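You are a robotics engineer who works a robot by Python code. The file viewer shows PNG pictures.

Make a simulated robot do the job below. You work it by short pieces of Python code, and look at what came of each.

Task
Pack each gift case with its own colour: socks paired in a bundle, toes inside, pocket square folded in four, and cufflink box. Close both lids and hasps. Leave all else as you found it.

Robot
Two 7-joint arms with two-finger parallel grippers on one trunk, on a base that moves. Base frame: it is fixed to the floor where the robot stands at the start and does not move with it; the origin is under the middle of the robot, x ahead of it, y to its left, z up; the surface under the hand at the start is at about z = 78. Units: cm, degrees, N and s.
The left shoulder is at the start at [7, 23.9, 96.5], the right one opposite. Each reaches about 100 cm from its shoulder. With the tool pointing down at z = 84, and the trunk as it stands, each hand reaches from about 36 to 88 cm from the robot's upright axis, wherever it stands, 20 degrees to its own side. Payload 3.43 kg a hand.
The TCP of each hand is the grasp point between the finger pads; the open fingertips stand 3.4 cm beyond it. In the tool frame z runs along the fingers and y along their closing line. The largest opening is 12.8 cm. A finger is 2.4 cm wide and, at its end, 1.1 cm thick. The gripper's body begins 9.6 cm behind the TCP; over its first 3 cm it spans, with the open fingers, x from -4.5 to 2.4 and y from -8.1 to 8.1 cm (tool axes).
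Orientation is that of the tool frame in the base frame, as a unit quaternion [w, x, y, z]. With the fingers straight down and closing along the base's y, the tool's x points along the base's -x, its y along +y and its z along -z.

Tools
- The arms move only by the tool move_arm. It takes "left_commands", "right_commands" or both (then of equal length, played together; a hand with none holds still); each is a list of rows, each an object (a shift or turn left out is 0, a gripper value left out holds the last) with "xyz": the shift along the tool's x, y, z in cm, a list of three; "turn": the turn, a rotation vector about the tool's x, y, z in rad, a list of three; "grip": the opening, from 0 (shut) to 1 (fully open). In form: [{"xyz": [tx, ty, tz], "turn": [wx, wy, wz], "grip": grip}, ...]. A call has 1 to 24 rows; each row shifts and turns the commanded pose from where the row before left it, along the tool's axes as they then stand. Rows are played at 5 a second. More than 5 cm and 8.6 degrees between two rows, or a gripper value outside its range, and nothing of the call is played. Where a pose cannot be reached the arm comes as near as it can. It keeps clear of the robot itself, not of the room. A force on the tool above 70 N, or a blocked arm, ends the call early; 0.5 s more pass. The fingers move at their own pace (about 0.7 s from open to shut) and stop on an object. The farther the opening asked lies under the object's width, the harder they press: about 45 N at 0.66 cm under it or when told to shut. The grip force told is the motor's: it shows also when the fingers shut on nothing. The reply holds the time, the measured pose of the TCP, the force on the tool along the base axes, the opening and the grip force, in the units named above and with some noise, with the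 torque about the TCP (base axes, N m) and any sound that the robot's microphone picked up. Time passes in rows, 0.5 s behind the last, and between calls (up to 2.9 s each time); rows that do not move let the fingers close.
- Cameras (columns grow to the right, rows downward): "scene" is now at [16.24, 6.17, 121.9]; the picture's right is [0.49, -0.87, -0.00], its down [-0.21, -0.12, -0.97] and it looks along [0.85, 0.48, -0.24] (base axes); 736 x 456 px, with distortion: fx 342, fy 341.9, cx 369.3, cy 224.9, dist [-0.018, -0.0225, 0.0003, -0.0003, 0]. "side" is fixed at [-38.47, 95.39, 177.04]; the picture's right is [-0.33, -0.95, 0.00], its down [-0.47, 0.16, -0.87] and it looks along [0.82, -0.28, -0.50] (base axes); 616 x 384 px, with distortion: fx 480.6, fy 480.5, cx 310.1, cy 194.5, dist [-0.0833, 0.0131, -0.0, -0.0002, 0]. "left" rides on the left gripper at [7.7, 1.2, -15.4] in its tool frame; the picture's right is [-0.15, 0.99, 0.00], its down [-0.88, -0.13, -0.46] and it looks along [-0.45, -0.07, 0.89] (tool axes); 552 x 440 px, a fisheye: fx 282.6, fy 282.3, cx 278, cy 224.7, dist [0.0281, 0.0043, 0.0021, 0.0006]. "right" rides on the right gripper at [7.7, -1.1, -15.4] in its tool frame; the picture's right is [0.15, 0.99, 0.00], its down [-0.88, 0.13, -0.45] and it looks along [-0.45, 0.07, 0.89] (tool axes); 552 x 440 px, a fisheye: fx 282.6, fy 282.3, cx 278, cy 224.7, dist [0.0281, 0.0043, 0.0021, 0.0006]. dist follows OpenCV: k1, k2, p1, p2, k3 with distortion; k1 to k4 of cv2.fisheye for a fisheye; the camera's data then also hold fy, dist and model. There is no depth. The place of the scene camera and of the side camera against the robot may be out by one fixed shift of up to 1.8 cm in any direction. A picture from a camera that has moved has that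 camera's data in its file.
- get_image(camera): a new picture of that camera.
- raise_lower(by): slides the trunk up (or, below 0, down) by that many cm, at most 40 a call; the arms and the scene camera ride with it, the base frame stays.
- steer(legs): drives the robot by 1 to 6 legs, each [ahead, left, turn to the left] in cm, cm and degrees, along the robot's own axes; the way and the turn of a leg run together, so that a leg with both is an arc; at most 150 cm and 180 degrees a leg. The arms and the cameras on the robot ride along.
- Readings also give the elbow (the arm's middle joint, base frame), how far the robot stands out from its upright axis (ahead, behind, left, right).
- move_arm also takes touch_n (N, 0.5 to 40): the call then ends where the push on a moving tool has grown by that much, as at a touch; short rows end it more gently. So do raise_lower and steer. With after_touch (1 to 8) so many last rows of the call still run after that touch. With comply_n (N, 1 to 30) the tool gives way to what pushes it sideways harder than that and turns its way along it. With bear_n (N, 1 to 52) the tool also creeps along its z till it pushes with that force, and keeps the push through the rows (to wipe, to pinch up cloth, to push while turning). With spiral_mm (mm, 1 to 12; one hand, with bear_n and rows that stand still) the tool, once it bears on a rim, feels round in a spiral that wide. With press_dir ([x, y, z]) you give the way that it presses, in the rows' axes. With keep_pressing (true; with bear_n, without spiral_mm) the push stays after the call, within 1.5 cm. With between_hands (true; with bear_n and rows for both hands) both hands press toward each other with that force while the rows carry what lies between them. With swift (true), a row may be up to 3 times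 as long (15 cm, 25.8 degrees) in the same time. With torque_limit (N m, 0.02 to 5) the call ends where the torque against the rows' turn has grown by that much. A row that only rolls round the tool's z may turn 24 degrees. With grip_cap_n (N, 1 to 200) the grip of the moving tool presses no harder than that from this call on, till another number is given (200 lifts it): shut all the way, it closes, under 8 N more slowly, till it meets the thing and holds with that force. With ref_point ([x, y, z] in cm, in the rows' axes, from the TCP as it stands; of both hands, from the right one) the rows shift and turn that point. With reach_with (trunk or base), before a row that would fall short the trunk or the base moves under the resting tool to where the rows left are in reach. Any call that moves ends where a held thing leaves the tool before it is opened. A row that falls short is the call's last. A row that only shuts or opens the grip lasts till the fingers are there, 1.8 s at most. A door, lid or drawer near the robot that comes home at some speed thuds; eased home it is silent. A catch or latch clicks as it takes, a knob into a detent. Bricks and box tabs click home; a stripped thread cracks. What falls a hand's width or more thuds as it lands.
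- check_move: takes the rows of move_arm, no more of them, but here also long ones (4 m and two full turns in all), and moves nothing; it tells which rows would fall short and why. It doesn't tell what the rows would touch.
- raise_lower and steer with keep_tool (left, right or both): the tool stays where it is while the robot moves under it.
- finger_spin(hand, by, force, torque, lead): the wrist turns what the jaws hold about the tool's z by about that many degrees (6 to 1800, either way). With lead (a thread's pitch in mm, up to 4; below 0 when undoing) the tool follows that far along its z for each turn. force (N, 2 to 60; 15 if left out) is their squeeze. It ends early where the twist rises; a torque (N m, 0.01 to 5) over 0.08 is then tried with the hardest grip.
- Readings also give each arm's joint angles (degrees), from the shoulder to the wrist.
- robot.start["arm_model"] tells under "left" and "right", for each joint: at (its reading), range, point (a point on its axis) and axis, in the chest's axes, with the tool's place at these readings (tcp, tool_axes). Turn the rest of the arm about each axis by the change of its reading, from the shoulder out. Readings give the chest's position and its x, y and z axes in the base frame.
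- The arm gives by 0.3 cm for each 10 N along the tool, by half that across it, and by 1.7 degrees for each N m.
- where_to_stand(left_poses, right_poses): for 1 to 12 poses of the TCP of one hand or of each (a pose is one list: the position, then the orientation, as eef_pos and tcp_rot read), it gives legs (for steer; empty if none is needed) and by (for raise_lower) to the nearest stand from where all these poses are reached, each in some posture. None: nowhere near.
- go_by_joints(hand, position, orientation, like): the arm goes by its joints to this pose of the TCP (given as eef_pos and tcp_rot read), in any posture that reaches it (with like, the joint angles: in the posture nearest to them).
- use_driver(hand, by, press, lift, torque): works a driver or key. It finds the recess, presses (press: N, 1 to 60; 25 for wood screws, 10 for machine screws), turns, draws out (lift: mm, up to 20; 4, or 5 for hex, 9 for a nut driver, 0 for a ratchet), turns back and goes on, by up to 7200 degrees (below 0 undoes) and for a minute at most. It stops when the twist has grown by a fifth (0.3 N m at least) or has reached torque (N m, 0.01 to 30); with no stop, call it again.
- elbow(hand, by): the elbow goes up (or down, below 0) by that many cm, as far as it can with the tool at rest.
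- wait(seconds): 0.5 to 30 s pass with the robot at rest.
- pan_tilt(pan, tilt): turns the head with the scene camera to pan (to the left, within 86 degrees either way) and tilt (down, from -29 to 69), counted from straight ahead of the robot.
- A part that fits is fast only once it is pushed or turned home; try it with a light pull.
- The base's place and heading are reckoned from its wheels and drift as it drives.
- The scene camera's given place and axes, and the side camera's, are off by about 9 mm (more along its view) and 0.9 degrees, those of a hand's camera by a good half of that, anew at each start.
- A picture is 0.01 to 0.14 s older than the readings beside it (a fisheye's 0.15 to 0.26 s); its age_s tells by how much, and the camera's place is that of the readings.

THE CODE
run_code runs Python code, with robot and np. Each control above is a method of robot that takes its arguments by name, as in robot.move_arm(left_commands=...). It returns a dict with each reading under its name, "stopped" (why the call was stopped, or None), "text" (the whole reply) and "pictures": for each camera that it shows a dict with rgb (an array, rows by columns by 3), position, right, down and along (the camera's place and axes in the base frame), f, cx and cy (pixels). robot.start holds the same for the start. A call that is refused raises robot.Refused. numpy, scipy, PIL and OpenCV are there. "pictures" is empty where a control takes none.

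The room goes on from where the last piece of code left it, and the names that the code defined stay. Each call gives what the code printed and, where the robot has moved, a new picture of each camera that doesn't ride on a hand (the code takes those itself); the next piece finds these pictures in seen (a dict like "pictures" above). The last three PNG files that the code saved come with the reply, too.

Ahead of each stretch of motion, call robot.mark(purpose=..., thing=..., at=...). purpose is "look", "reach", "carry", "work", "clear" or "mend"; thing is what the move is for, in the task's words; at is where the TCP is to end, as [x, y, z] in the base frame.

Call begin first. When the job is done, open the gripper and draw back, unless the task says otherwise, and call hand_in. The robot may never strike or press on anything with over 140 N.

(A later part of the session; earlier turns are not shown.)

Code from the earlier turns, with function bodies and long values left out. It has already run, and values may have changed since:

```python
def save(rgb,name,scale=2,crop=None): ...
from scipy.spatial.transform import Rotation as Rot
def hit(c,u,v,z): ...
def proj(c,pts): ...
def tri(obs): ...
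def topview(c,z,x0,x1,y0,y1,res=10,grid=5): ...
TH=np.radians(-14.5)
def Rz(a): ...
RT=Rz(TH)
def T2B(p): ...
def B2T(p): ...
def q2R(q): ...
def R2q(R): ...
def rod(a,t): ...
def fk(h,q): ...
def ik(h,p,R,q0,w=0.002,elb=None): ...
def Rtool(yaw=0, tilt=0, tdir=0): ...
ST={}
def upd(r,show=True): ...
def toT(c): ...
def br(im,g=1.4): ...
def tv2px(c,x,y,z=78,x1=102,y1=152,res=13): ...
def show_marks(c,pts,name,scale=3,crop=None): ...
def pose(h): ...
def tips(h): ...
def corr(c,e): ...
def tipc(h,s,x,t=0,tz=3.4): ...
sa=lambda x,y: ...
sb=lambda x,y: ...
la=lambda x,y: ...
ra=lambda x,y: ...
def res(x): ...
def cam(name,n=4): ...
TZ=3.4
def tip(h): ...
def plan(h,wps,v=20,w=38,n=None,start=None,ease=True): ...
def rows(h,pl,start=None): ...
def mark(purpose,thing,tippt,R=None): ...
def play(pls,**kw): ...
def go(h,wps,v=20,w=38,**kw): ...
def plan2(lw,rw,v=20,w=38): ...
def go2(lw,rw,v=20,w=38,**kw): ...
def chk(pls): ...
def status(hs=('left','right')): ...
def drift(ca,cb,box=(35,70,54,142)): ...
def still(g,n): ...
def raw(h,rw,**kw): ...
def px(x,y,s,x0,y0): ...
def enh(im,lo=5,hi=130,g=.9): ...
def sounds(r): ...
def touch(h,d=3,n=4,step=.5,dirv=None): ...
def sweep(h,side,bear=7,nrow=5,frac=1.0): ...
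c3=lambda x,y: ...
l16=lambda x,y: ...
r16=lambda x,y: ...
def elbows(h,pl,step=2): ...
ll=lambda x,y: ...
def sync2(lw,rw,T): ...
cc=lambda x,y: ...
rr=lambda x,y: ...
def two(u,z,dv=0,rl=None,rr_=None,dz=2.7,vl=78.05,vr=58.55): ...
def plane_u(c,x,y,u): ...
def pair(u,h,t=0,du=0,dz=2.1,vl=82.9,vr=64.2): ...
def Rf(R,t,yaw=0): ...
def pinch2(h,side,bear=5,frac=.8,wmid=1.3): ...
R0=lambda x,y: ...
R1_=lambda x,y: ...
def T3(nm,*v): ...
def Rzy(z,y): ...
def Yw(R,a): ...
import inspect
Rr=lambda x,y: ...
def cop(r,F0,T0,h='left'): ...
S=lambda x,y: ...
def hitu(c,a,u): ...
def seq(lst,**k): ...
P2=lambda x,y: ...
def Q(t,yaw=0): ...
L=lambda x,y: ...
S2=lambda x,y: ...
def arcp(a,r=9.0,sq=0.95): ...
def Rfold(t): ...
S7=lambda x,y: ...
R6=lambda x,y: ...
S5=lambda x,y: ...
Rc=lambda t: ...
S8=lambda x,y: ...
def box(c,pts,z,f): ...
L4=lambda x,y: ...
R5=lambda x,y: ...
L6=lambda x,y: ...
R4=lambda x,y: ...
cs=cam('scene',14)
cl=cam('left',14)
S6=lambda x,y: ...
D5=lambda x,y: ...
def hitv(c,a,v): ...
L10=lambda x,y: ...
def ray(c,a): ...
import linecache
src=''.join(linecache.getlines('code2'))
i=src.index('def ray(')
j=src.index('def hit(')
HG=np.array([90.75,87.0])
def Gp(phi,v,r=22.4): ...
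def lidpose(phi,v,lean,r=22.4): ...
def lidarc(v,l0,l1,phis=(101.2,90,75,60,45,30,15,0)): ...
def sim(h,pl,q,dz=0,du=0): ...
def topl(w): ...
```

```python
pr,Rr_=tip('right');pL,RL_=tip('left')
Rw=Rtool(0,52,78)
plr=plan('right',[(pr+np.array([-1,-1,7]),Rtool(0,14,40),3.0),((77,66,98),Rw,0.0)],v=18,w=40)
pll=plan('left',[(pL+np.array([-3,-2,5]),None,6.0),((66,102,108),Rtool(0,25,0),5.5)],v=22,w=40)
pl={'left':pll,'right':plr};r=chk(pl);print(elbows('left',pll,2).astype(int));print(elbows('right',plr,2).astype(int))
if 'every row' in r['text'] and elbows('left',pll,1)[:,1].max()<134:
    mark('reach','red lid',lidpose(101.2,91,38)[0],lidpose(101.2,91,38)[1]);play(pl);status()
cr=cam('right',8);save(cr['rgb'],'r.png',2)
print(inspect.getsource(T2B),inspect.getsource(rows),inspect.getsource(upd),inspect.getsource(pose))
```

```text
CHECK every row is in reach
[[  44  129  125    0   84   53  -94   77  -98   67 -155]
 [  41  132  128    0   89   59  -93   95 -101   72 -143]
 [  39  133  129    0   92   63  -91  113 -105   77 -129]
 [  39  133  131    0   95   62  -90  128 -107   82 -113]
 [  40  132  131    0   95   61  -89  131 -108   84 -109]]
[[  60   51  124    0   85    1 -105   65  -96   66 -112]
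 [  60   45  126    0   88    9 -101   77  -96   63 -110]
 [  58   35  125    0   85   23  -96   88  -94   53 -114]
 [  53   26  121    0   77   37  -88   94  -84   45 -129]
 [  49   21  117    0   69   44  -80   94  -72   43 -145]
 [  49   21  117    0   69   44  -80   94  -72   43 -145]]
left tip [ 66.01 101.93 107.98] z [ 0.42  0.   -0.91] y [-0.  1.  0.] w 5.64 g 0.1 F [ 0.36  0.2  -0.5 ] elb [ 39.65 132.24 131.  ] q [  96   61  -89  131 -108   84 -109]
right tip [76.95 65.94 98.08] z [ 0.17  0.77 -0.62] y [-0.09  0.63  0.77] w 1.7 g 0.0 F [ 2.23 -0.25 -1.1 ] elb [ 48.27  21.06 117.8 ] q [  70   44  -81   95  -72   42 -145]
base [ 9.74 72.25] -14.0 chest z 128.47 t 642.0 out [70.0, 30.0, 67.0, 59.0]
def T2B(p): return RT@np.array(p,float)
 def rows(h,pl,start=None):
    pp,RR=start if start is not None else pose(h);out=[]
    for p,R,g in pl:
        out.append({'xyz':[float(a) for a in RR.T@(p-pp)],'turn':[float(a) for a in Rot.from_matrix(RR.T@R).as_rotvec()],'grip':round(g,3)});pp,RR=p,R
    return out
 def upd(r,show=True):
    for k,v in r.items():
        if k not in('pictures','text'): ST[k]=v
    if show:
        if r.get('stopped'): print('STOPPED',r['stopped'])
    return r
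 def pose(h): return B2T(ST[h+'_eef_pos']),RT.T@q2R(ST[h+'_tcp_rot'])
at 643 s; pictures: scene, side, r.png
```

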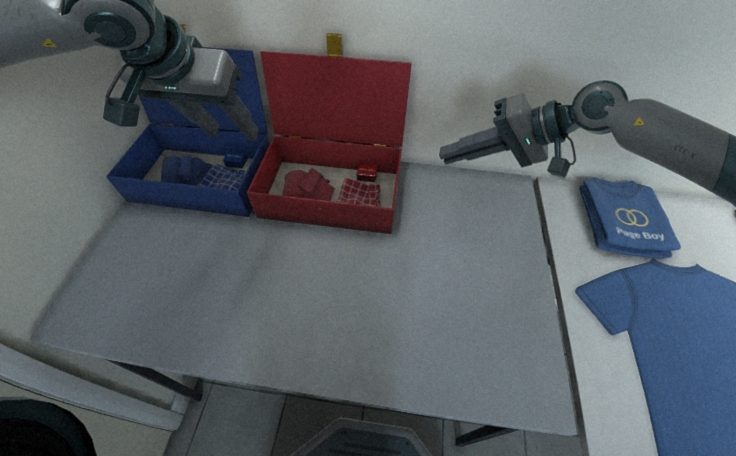

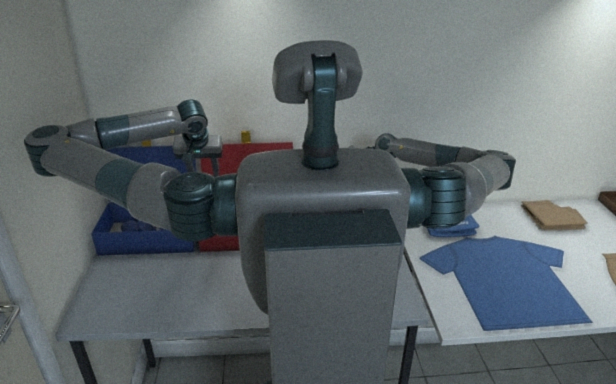

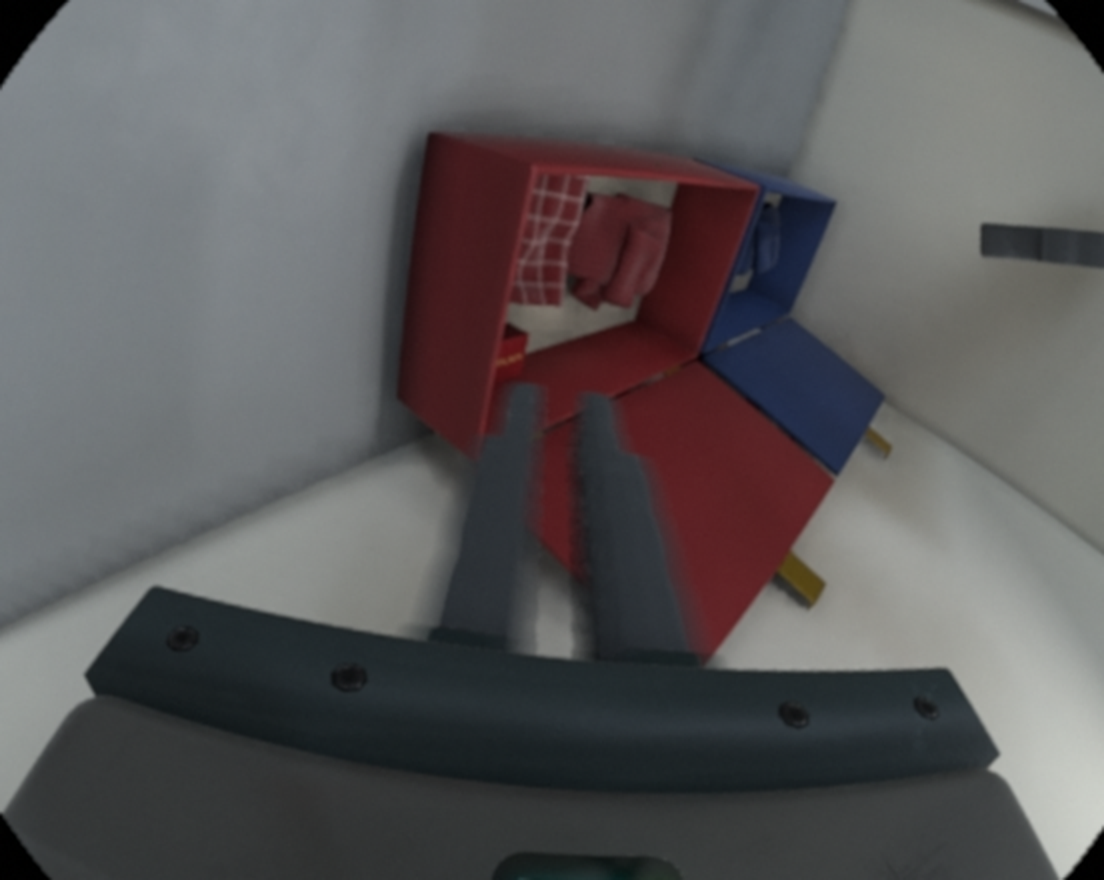

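```python
def jpath(h,q0,q1,n=9):
    cp=B2T(ST['chest position']);A=Rz(np.radians(ST['robot x, y, heading'][2])-TH)
    for s in np.linspace(0,1,n):
        q=np.array(q0)*(1-s)+np.array(q1)*s;p,R,pts=fk(h,q);p=A@p+cp;R=A@R
        print(round(s,2),'tip',(p+R[:,2]*TZ).round(0),'elb',(A@pts[3]+cp).round(0),'wrist',(A@pts[5]+cp).round(0),'cam',(p+R@np.array([7.7,1.2,-15.4])).round(0))
Rt=Rtool(0,42,0);pt=np.array([78,92,115.])
qt=sim('left',topl([(pt,Rt)]),np.array([55,15,-25,95,15,-90,25.]))[0];print(qt.round(0))
jpath('left',ST['left_joint angles'],qt[4:])
```

```text
[  51.  115.  111.    0.   60.   28.  -36.  121.   37. -115.   49.]
0.0 tip [ 66. 102. 109.] elb [ 40. 132. 131.] wrist [ 54. 102. 133.] cam [ 51. 103. 122.]
0.12 tip [ 62.  85. 112.] elb [ 42. 130. 130.] wrist [ 55.  99. 134.] cam [ 50.  93. 126.]
0.25 tip [ 59.  73. 123.] elb [ 45. 129. 128.] wrist [ 56.  97. 134.] cam [ 50.  88. 134.]
0.38 tip [ 60.  69. 138.] elb [ 47. 126. 126.] wrist [ 57.  95. 135.] cam [ 54.  88. 142.]
0.5 tip [ 67.  72. 148.] elb [ 49. 124. 123.] wrist [ 57.  94. 135.] cam [ 61.  91. 146.]
0.62 tip [ 76.  80. 150.] elb [ 50. 122. 121.] wrist [ 58.  93. 135.] cam [ 67.  95. 142.]
0.75 tip [ 84.  86. 142.] elb [ 51. 120. 118.] wrist [ 58.  92. 136.] cam [ 69.  97. 134.]
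0.88 tip [ 85.  90. 128.] elb [ 51. 117. 115.] wrist [ 59.  92. 135.] cam [ 65.  95. 127.]
1.0 tip [ 78.  92. 115.] elb [ 51. 115. 111.] wrist [ 60.  92. 135.] cam [ 60.  93. 124.]
at 643 s; pictures: none, as the robot has not moved
```

```python
def quat(R):
    x,y,z,w=Rot.from_matrix(RT@R).as_quat();return [float(w),float(x),float(y),float(z)]
Rt=Rtool(0,52,0);pt=np.array([82,91.5,112.])
qt=sim('left',topl([(pt,Rt)]),np.array([55,15,-25,95,15,-90,25.]))[0];print(qt.round(0))
jpath('left',ST['left_joint angles'],qt[4:])
mark('reach','red lid',lidpose(101.2,91,40)[0],lidpose(101.2,91,40)[1])
try:
    r=upd(robot.go_by_joints(hand='left',position=[float(a) for a in T2B(pt-Rt[:,2]*TZ)],orientation=quat(Rt),like=[float(a) for a in qt[4:]]));status()
except robot.Refused as e: print('refused',e)
cl=cam('left',8);save(cl['rgb'],'l.png',2)
```

```text
[  48.  108.  102.    0.   46.   17.  -25.  120.   14. -106.   31.]
0.0 tip [ 66. 102. 109.] elb [ 40. 132. 131.] wrist [ 54. 102. 133.] cam [ 51. 103. 122.]
0.12 tip [ 63.  84. 112.] elb [ 43. 130. 129.] wrist [ 55.  99. 133.] cam [ 50.  93. 125.]
0.25 tip [ 59.  71. 122.] elb [ 46. 127. 126.] wrist [ 56.  96. 133.] cam [ 50.  87. 132.]
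0.38 tip [ 59.  67. 136.] elb [ 48. 124. 123.] wrist [ 57.  93. 133.] cam [ 52.  86. 140.]
0.5 tip [ 64.  70. 148.] elb [ 50. 121. 119.] wrist [ 57.  92. 133.] cam [ 58.  89. 144.]
0.62 tip [ 74.  78. 151.] elb [ 51. 118. 115.] wrist [ 58.  91. 133.] cam [ 65.  94. 141.]
0.75 tip [ 83.  86. 143.] elb [ 51. 115. 110.] wrist [ 59.  90. 132.] cam [ 69.  96. 133.]
0.88 tip [ 87.  91. 128.] elb [ 50. 112. 106.] wrist [ 60.  91. 131.] cam [ 67.  95. 124.]
1.0 tip [ 82.  92. 112.] elb [ 48. 108. 102.] wrist [ 61.  91. 129.] cam [ 62.  93. 118.]
left tip [ 82.04  91.51 111.96] z [ 0.79 -0.   -0.62] y [-0.  1. -0.] w 5.64 g 0.0 F [-0.72 -0.81  0.8 ] elb [ 49.23 120.36 114.9 ] q [ 65  37 -56 121  31 -95  61]
right tip [76.93 65.9  98.05] z [ 0.17  0.77 -0.61] y [-0.08  0.63  0.77] w 0.0 g 35.0 F [ 2.09 -0.9  -1.3 ] elb [ 48.36  21.08 118.2 ] q [  71   44  -82   95  -72   42 -145]
base [ 9.74 72.25] -14.0 chest z 128.41 t 648.8 out [73.0, 30.0, 56.0, 59.0]
at 649 s; pictures: scene, side, l.png
```

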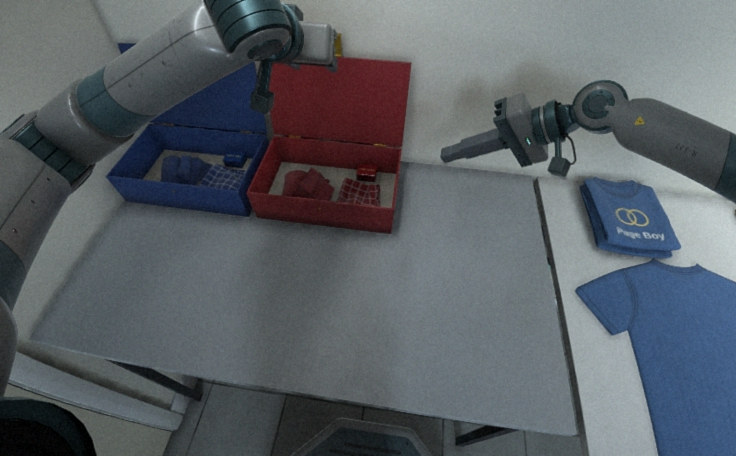

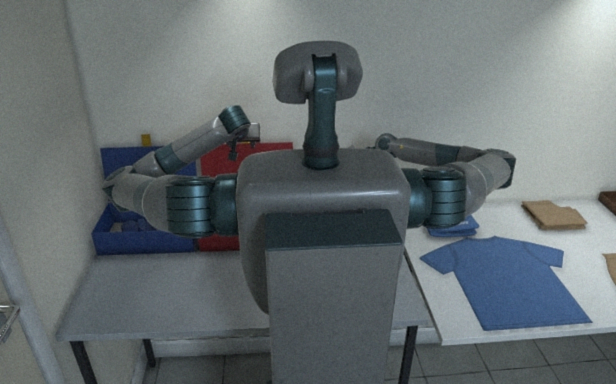

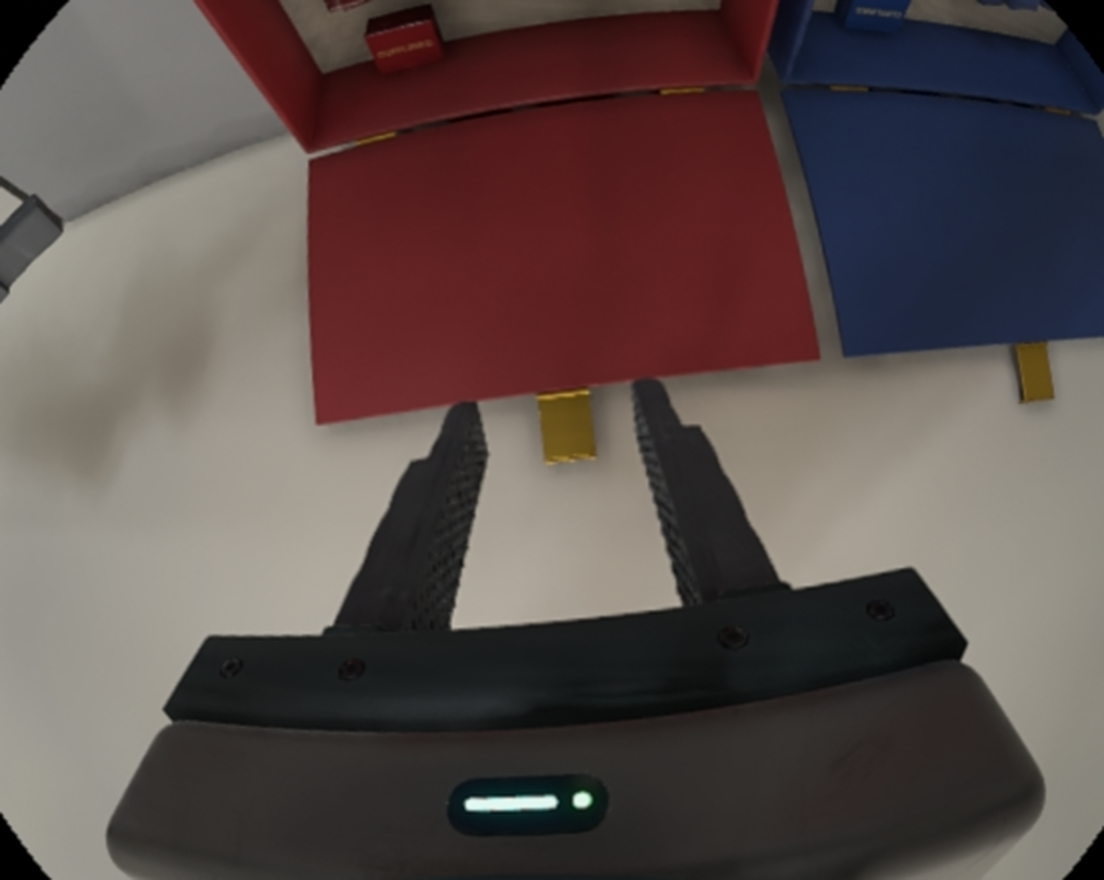

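```python
cl=cam('left',12);cr=cam('right',12)
save(np.clip(cl['rgb'].astype(float)*1.3,0,255),'l.png',14,(250,180,320,245))
save(np.clip(cl['rgb'].astype(float)*1.3,0,255),'l2.png',14,(485,155,552,215))
save(np.clip(cr['rgb'].astype(float)*1.3,0,255),'r.png',8,(340,180,470,340))
```

```text
at 649 s; pictures: l.png, l2.png, r.png
```

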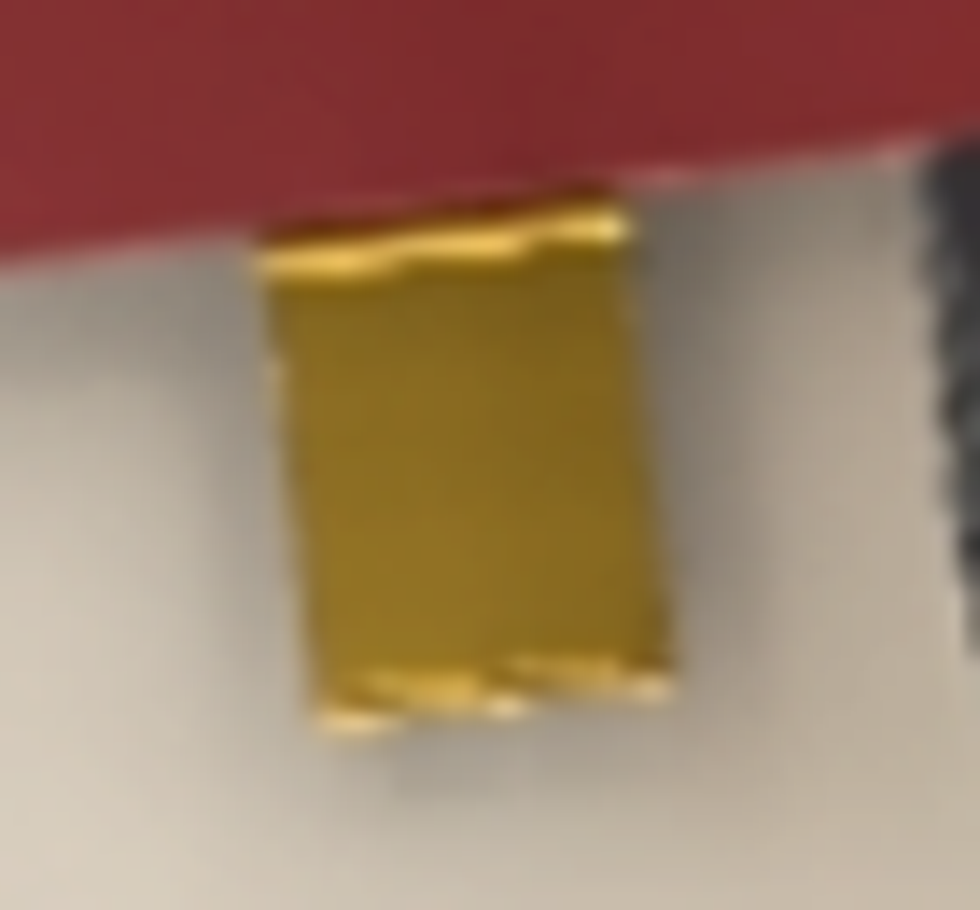

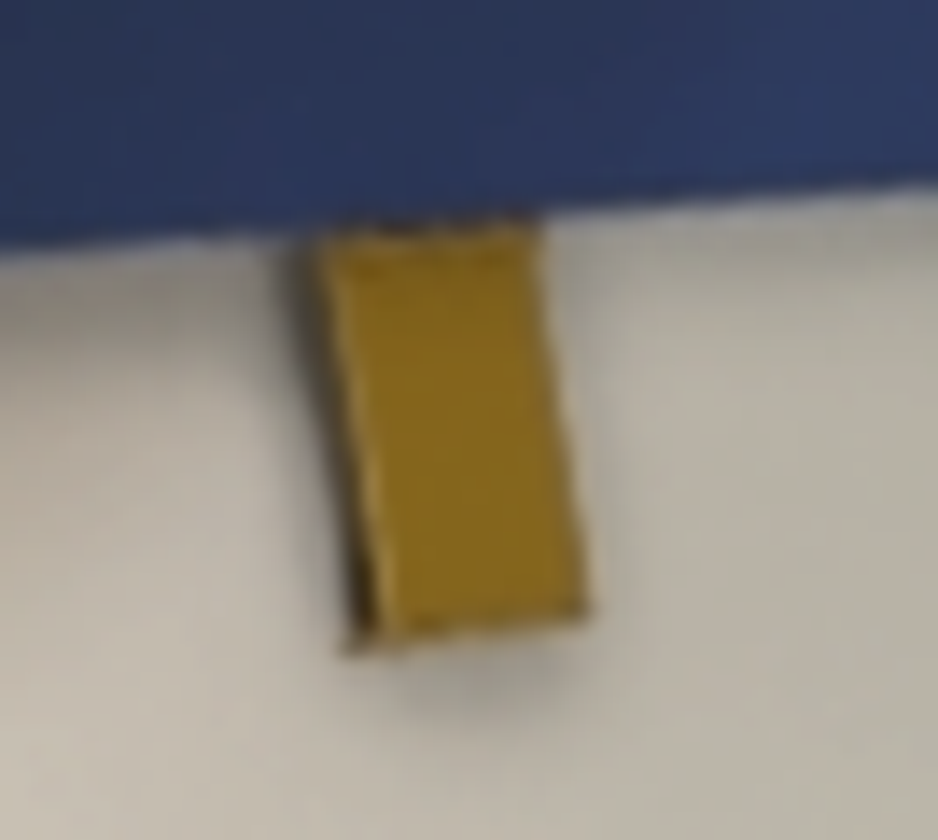

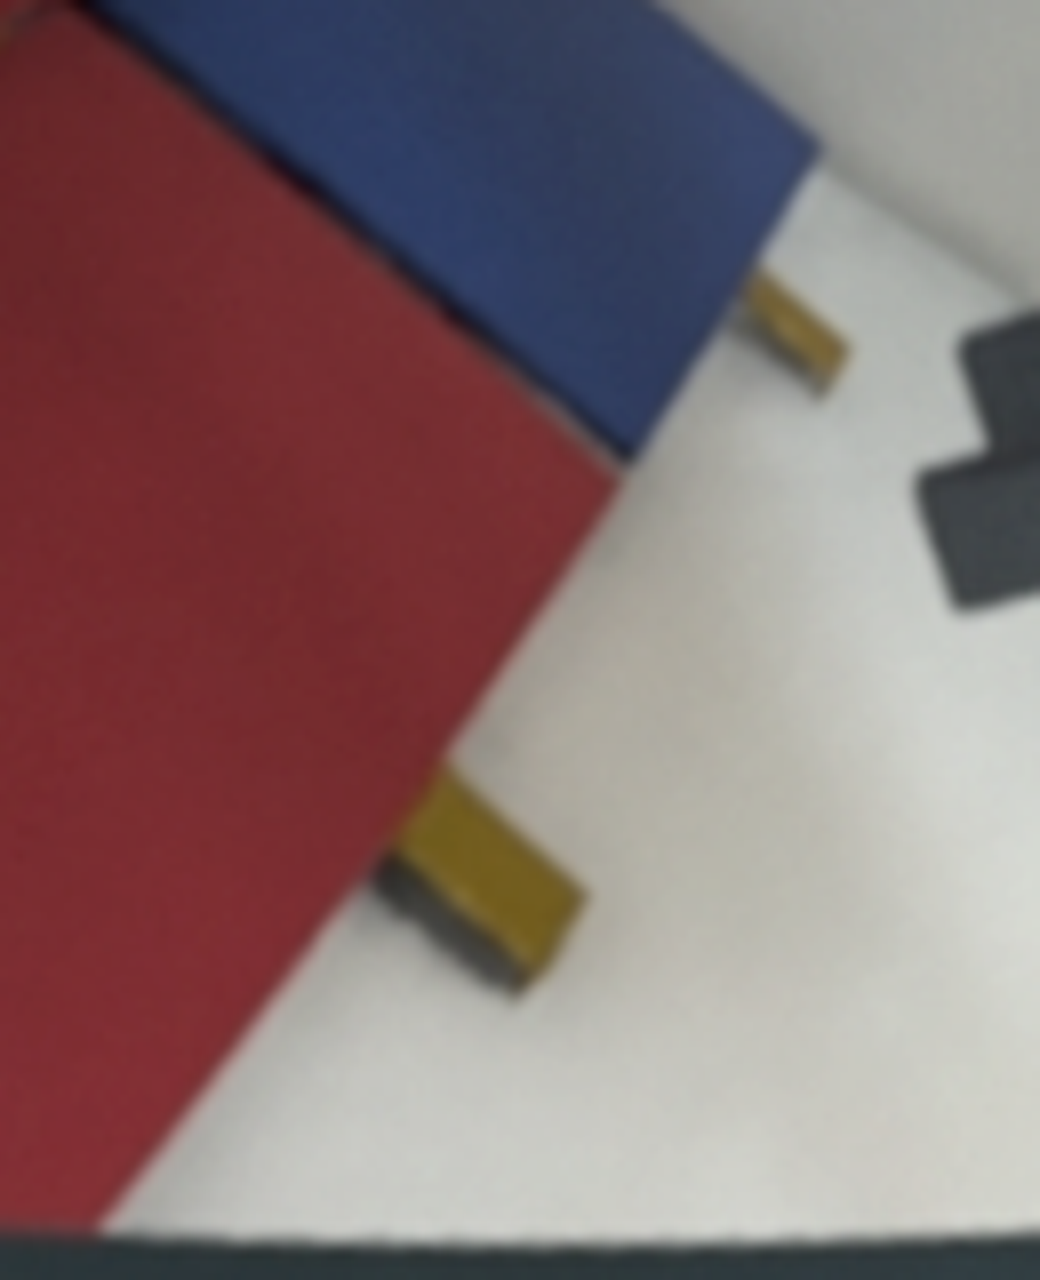

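```python
A14=lambda x,y:px(x,y,14,250,180);B14=lambda x,y:px(x,y,14,485,155);R8=lambda x,y:px(x,y,8,340,180)
for n,a,b in [('red baseR',A14(253,235),R8(392,850)),('red baseL',A14(625,190),R8(448,762)),('red tipR',A14(318,720),R8(538,968)),('red tipL',A14(680,675),R8(590,897)),
              ('blue baseR',B14(318,232),R8(738,297)),('blue baseL',B14(543,215),R8(760,264)),('blue tipR',B14(390,640),R8(830,385)),('blue tipL',B14(592,615),R8(851,349)),
              ('redTL',P2(820,358),R8(622,484)),('blueTR',P2(845,357),R8(630,462)),('red hingeL',P2(758,90),R8(65,0))]:
    p_,e=tri([(cl,*a),(cr,*b)]);print(n,p_,np.round(e[0],2))
print('lip',tri([(cl,*B14(340,655)),(cr,*R8(820,400))]))
print('redTR',hitu(cl,P2(317,424),94.5),'hinges',hit(cl,*P2(376,138),86.95),hit(cl,*P2(683,91),86.95),hit(cl,*P2(850,88),86.95),hit(cl,*P2(1058,110),86.95))
# wall corner line seen by the right camera
for a in [(820,155),(1030,295)]: print([hitv(cr,R8(*a),v).round(1) for v in (143.5,)])
```

```text
red baseR [ 94.74  89.52 107.  ] 0.11
red baseL [ 94.5   92.83 107.  ] 0.02
red tipR [ 95.21  89.64 111.07] 0.1
red tipL [ 95.22  92.77 111.2 ] 0.03
blue baseR [ 94.4  124.2  106.92] 0.08
blue baseL [ 94.24 127.52 106.98] 0.07
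blue tipR [ 95.4  124.56 111.06] 0.08
blue tipL [ 94.98 127.3  111.16] 0.08
redTL [ 94.18 107.61 106.88] 0.05
blueTR [ 94.49 109.57 106.81] 0.12
red hingeL [ 90.82 107.83  87.04] 0.21
lip (array([ 95.92, 124.26, 111.04]), [0.08992026967592298, 0.08992026967595178])
redTR [ 94.5   74.78 106.88] hinges [90.98 80.23 86.95] [ 91.03 102.3   86.95] [ 90.87 115.31  86.95] [ 90.84 137.35  86.95]
[array([ 94.7, 143.5, 106.8])]
[array([ 95. , 143.5, 117. ])]
at 649 s; pictures: none, as the robot has not moved
```

```python
HG=np.array([90.9,87.0]);Rh=Rtool(0,36,0)
mark('reach','red lid',(95.0,91.2,108.15),Rh)
pl=plan('left',[((91.5,91.2,109.6),Rtool(0,38,0),5.0),((93.9,91.2,108.2),Rh,5.0)],v=12);r=chk({'left':pl})
if 'every row' in r['text']: play({'left':pl});status(['left'])
cl=cam('left',6);save(np.clip(cl['rgb'].astype(float)*1.3,0,255),'l.png',5,(190,130,370,280))
cr=cam('right',8);save(np.clip(cr['rgb'].astype(float)*1.3,0,255),'r.png',10,(365,245,465,335))
```

```text
CHECK every row is in reach
left tip [ 93.8   91.16 108.28] z [ 0.59  0.01 -0.81] y [0.   1.   0.01] w 5.07 g 0.1 F [-0.75 -0.3   0.3 ] elb [ 54.65 112.98 118.3 ] q [ 72  26 -56  85  44 -88  44]
base [ 9.74 72.25] -14.0 chest z 128.41 t 650.7 out [85.0, 30.0, 49.0, 59.0]
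at 651 s; pictures: scene, side, l.png, r.png
```

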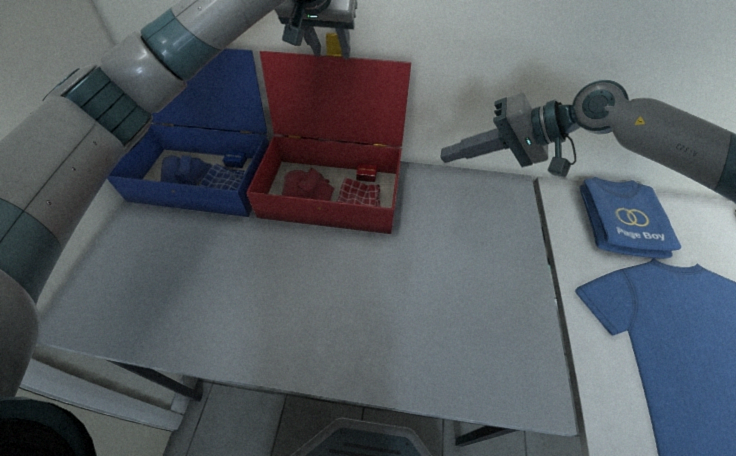

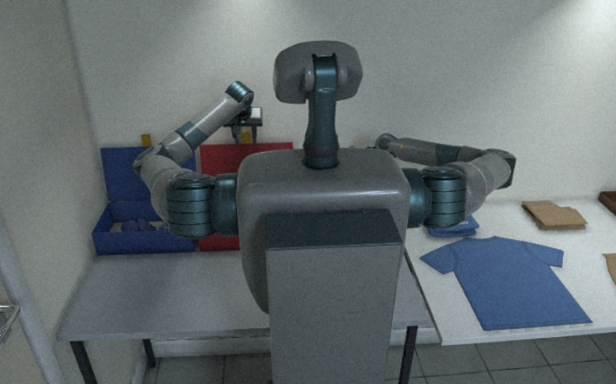

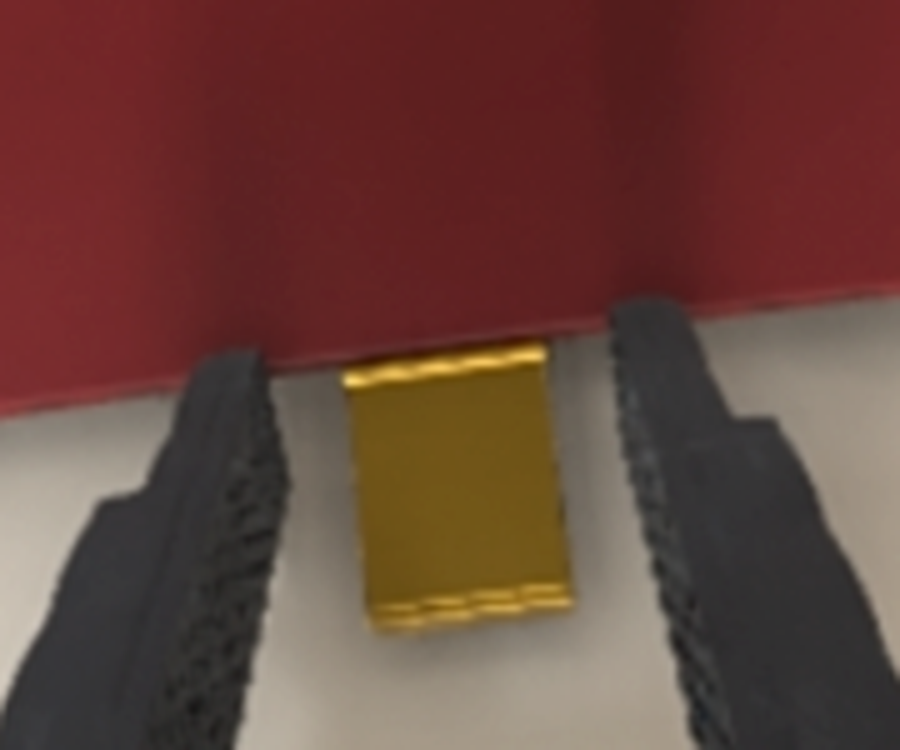

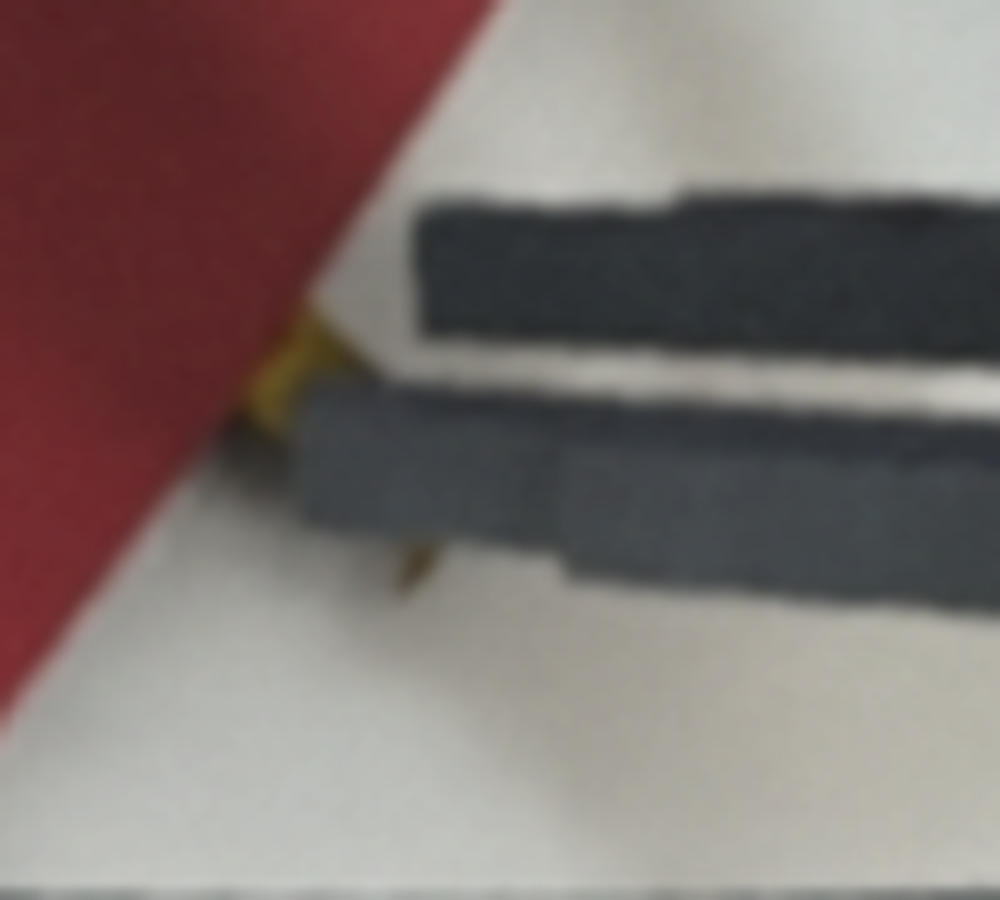

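```python
touch('left',2.1,3,.3,dirv=[1,0,0]);status(['left'])
cr=cam('right',8);save(np.clip(cr['rgb'].astype(float)*1.3,0,255),'r0.png',10,(365,245,465,335))
cl=cam('left',6);save(np.clip(cl['rgb'].astype(float)*1.3,0,255),'l.png',5,(190,130,370,280))
```

```text
STOPPED stopped in row 4 (left hand): the force on the tool changed by as much as was asked; the commanded pose now lies on the row's line, as far along as the tool got
left tip [ 94.27  91.21 108.25] z [ 0.59  0.01 -0.81] y [-0.    1.    0.01] w 5.07 g 0.1 F [-1.28 -1.05  0.1 ] elb [ 54.73 112.69 118.4 ] q [ 73  26 -56  84  44 -88  44]
base [ 9.73 72.25] -14.0 chest z 128.41 t 651.9 out [86.0, 30.0, 49.0, 59.0]
at 652 s; pictures: scene, side, r0.png, l.png
```

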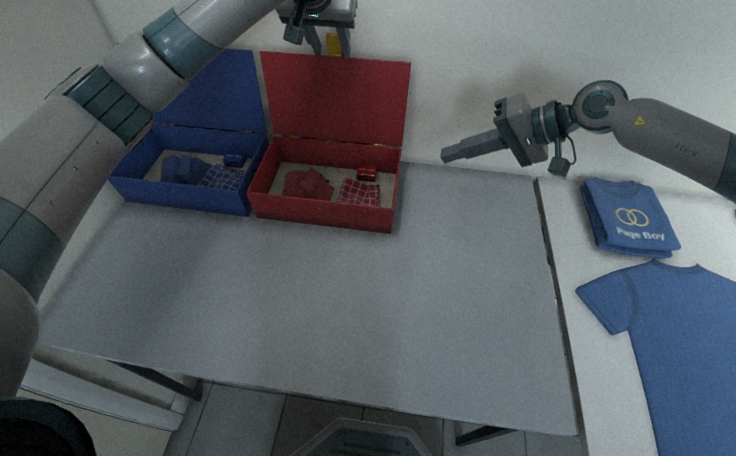

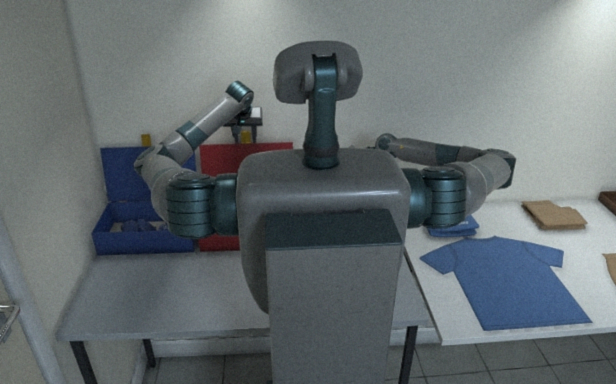

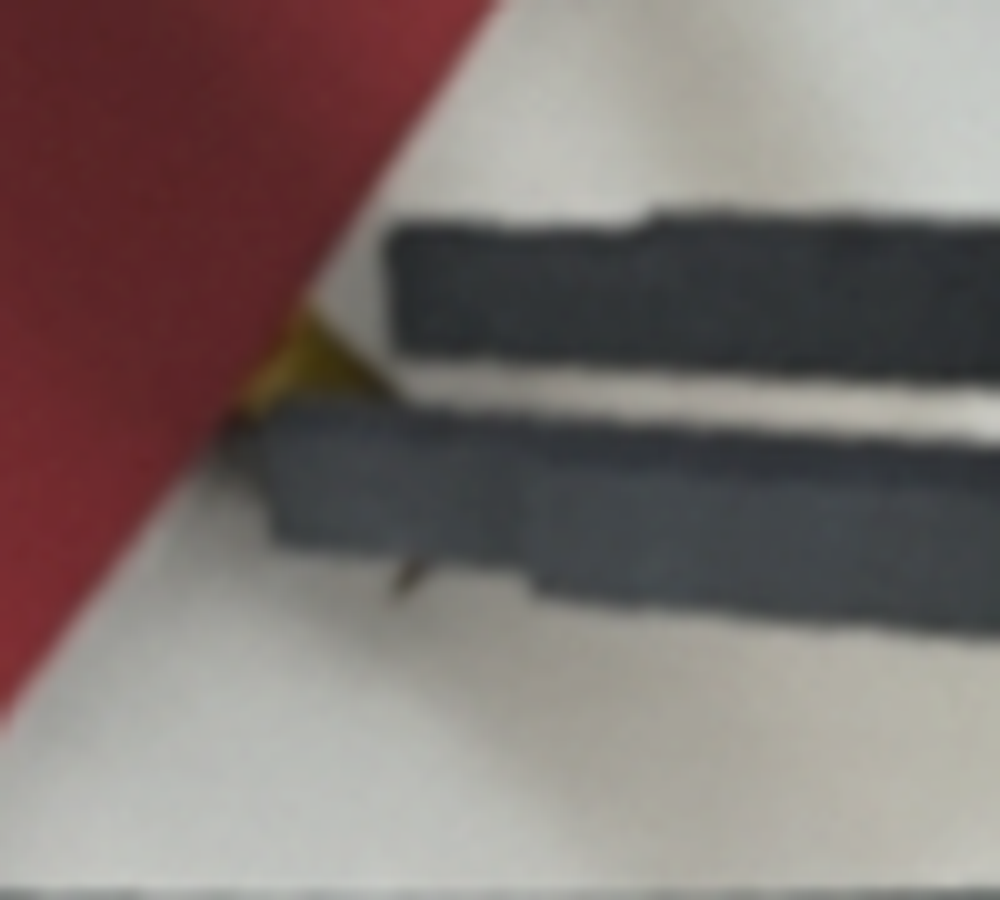

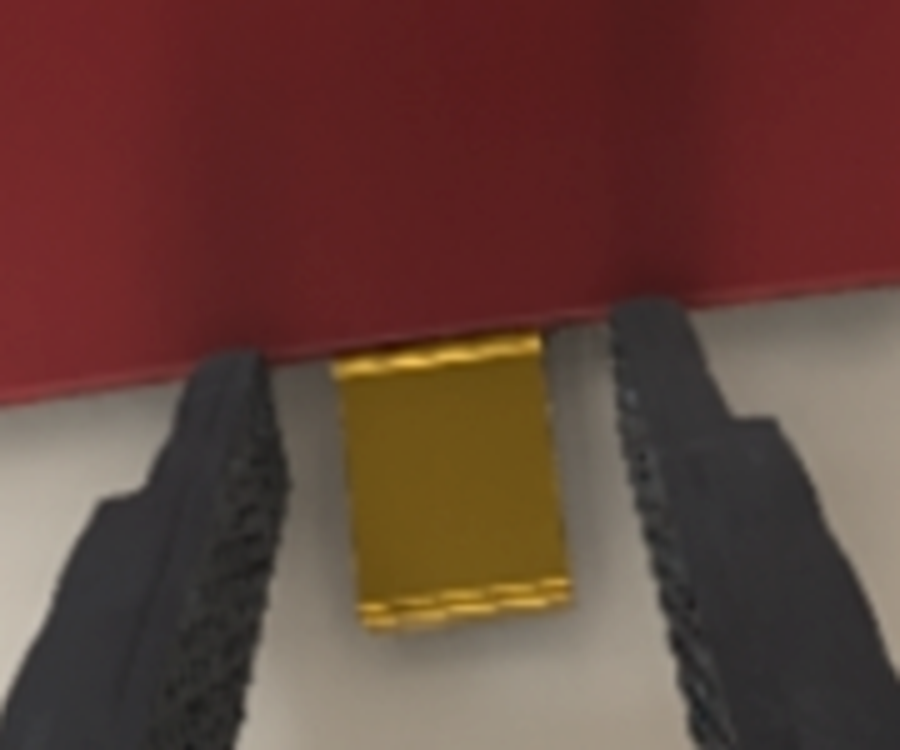

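```python
status(['left','right'])
cl=cam('left',3); cr=cam('right',3); cs=cam('scene',3)
save(cl['rgb'],'l.png',2)
save(cr['rgb'],'r.png',5,(340,220,490,360))
save(cs['rgb'],'s.png',2)
```

```text
left tip [ 94.27  91.21 108.25] z [ 0.59  0.01 -0.81] y [-0.    1.    0.01] w 5.07 g 0.1 F [-1.28 -1.05  0.1 ] elb [ 54.73 112.69 118.4 ] q [ 73  26 -56  84  44 -88  44]
right tip [76.94 65.88 98.04] z [ 0.17  0.77 -0.61] y [-0.08  0.63  0.77] w 0.0 g 34.1 F [ 1.9  -0.54 -1.3 ] elb [ 48.36  21.08 118.2 ] q [  71   44  -82   95  -72   42 -145]
base [ 9.73 72.25] -14.0 chest z 128.41 t 651.9 out [86.0, 30.0, 49.0, 59.0]
at 652 s; pictures: l.png, r.png, s.png
```

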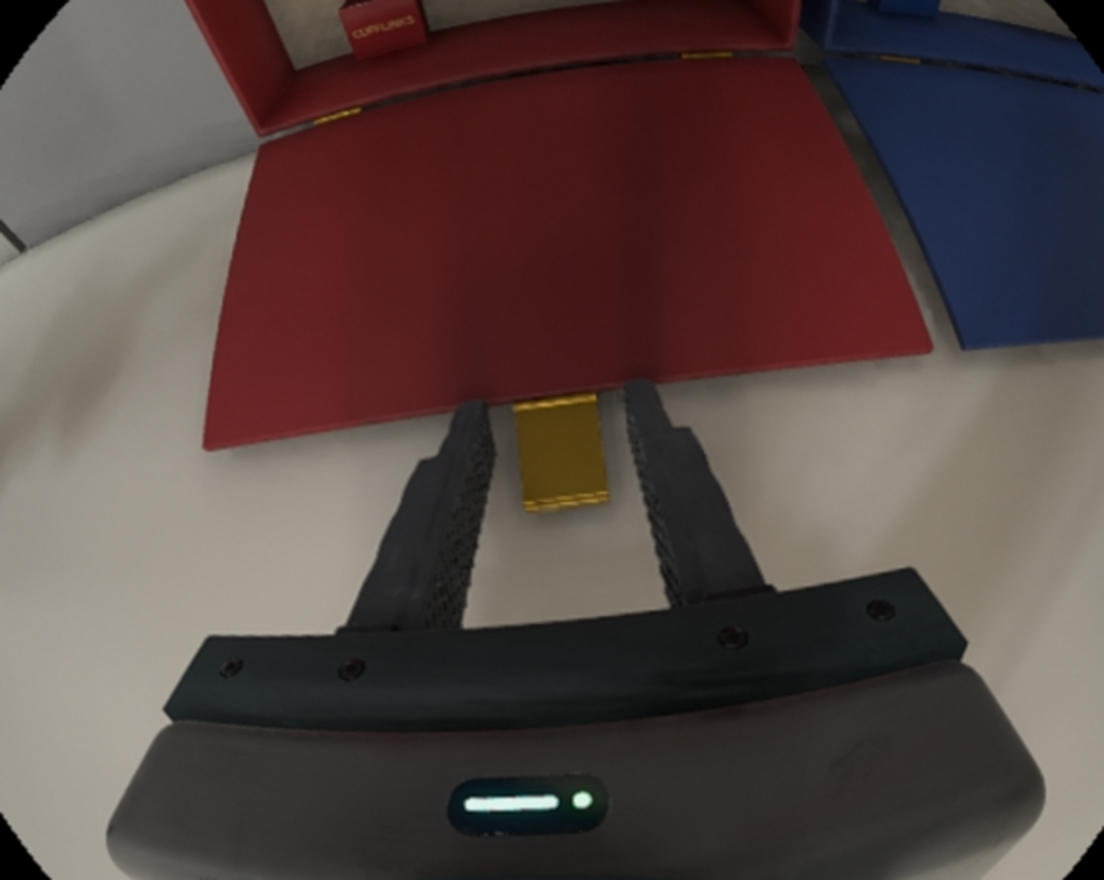

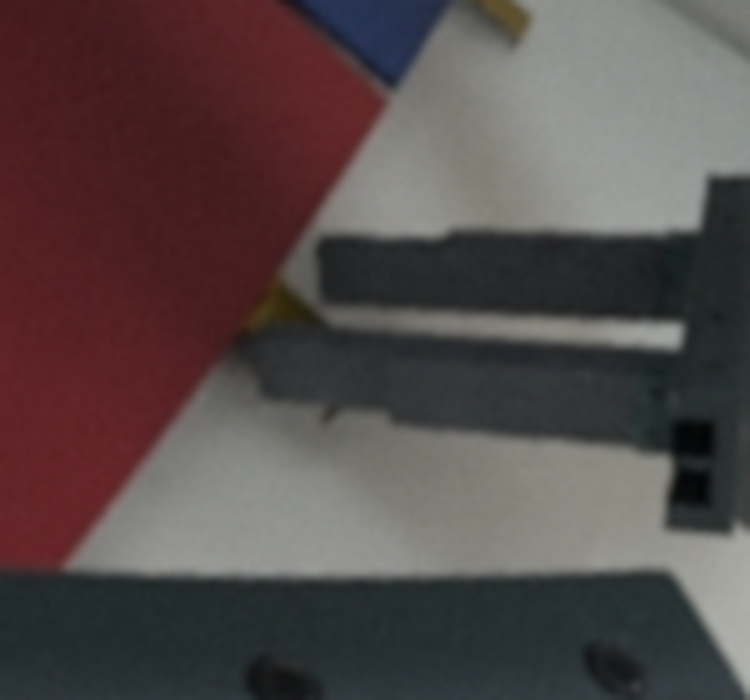

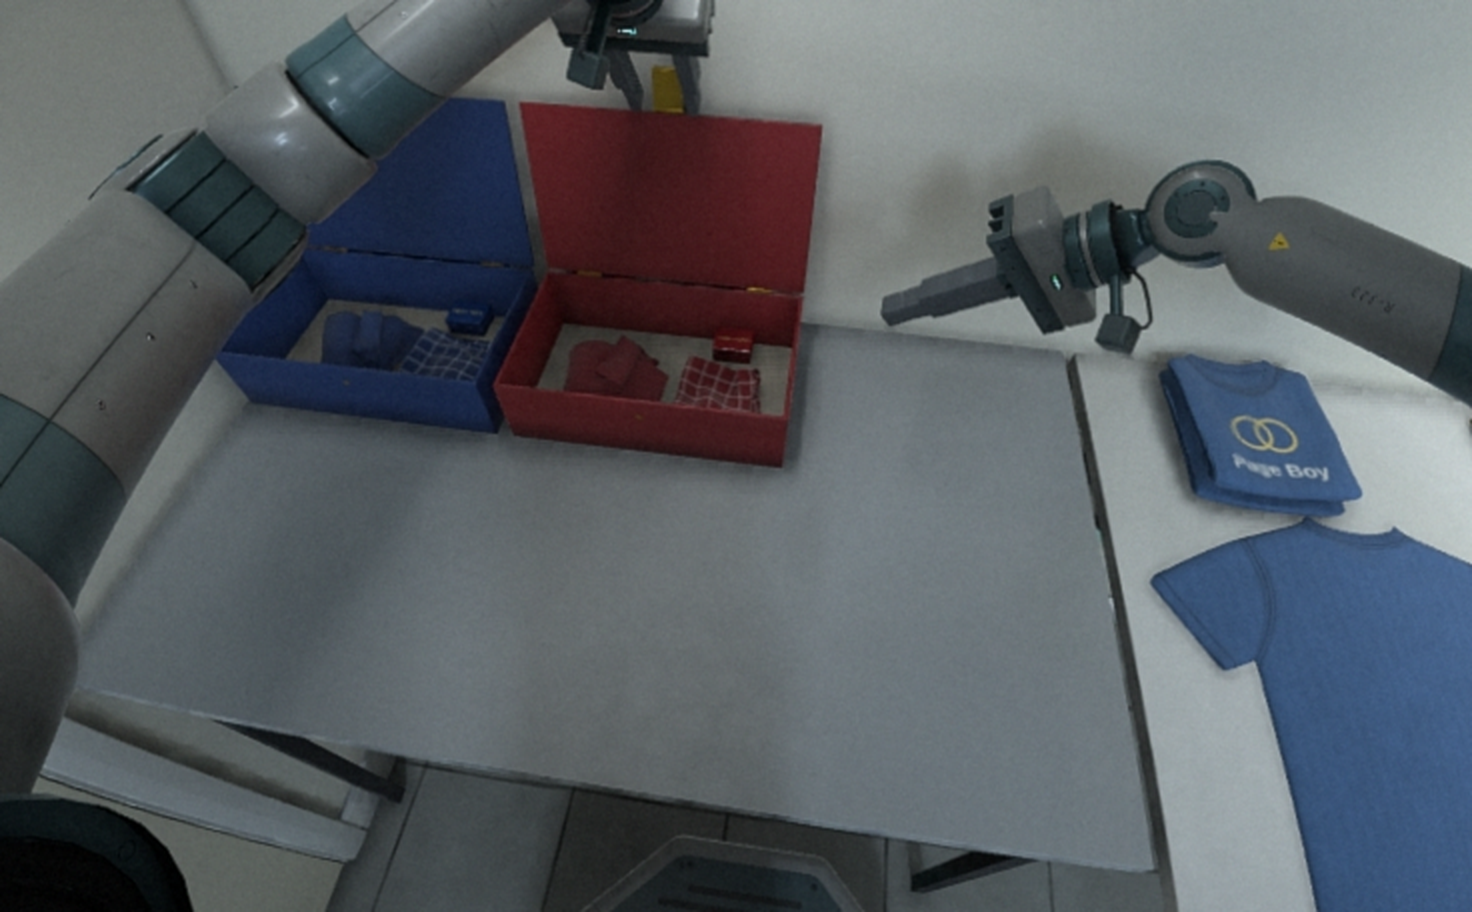

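```python
p,R=tip('left')
mark('reach','hasp of the red lid',p,R)
r=raw('left',[{'grip':0.0}]+still(0.0,3),grip_cap_n=8)
status(['left'])
cl=cam('left',3); cr=cam('right',3)
save(cl['rgb'],'l.png',4,(180,150,380,330))
save(cr['rgb'],'r.png',5,(340,220,490,360))
```

```text
left tip [ 94.27  91.2  108.27] z [ 0.58  0.01 -0.81] y [-0.  1.  0.] w 3.16 g 8.5 F [ 0.04  0.63 -0.1 ] elb [ 54.85 112.62 118.4 ] q [ 73  26 -56  84  44 -88  44]
base [ 9.74 72.25] -14.0 chest z 128.41 t 654.0 out [86.0, 30.0, 49.0, 59.0]
at 654 s; pictures: scene, side, l.png, r.png
```

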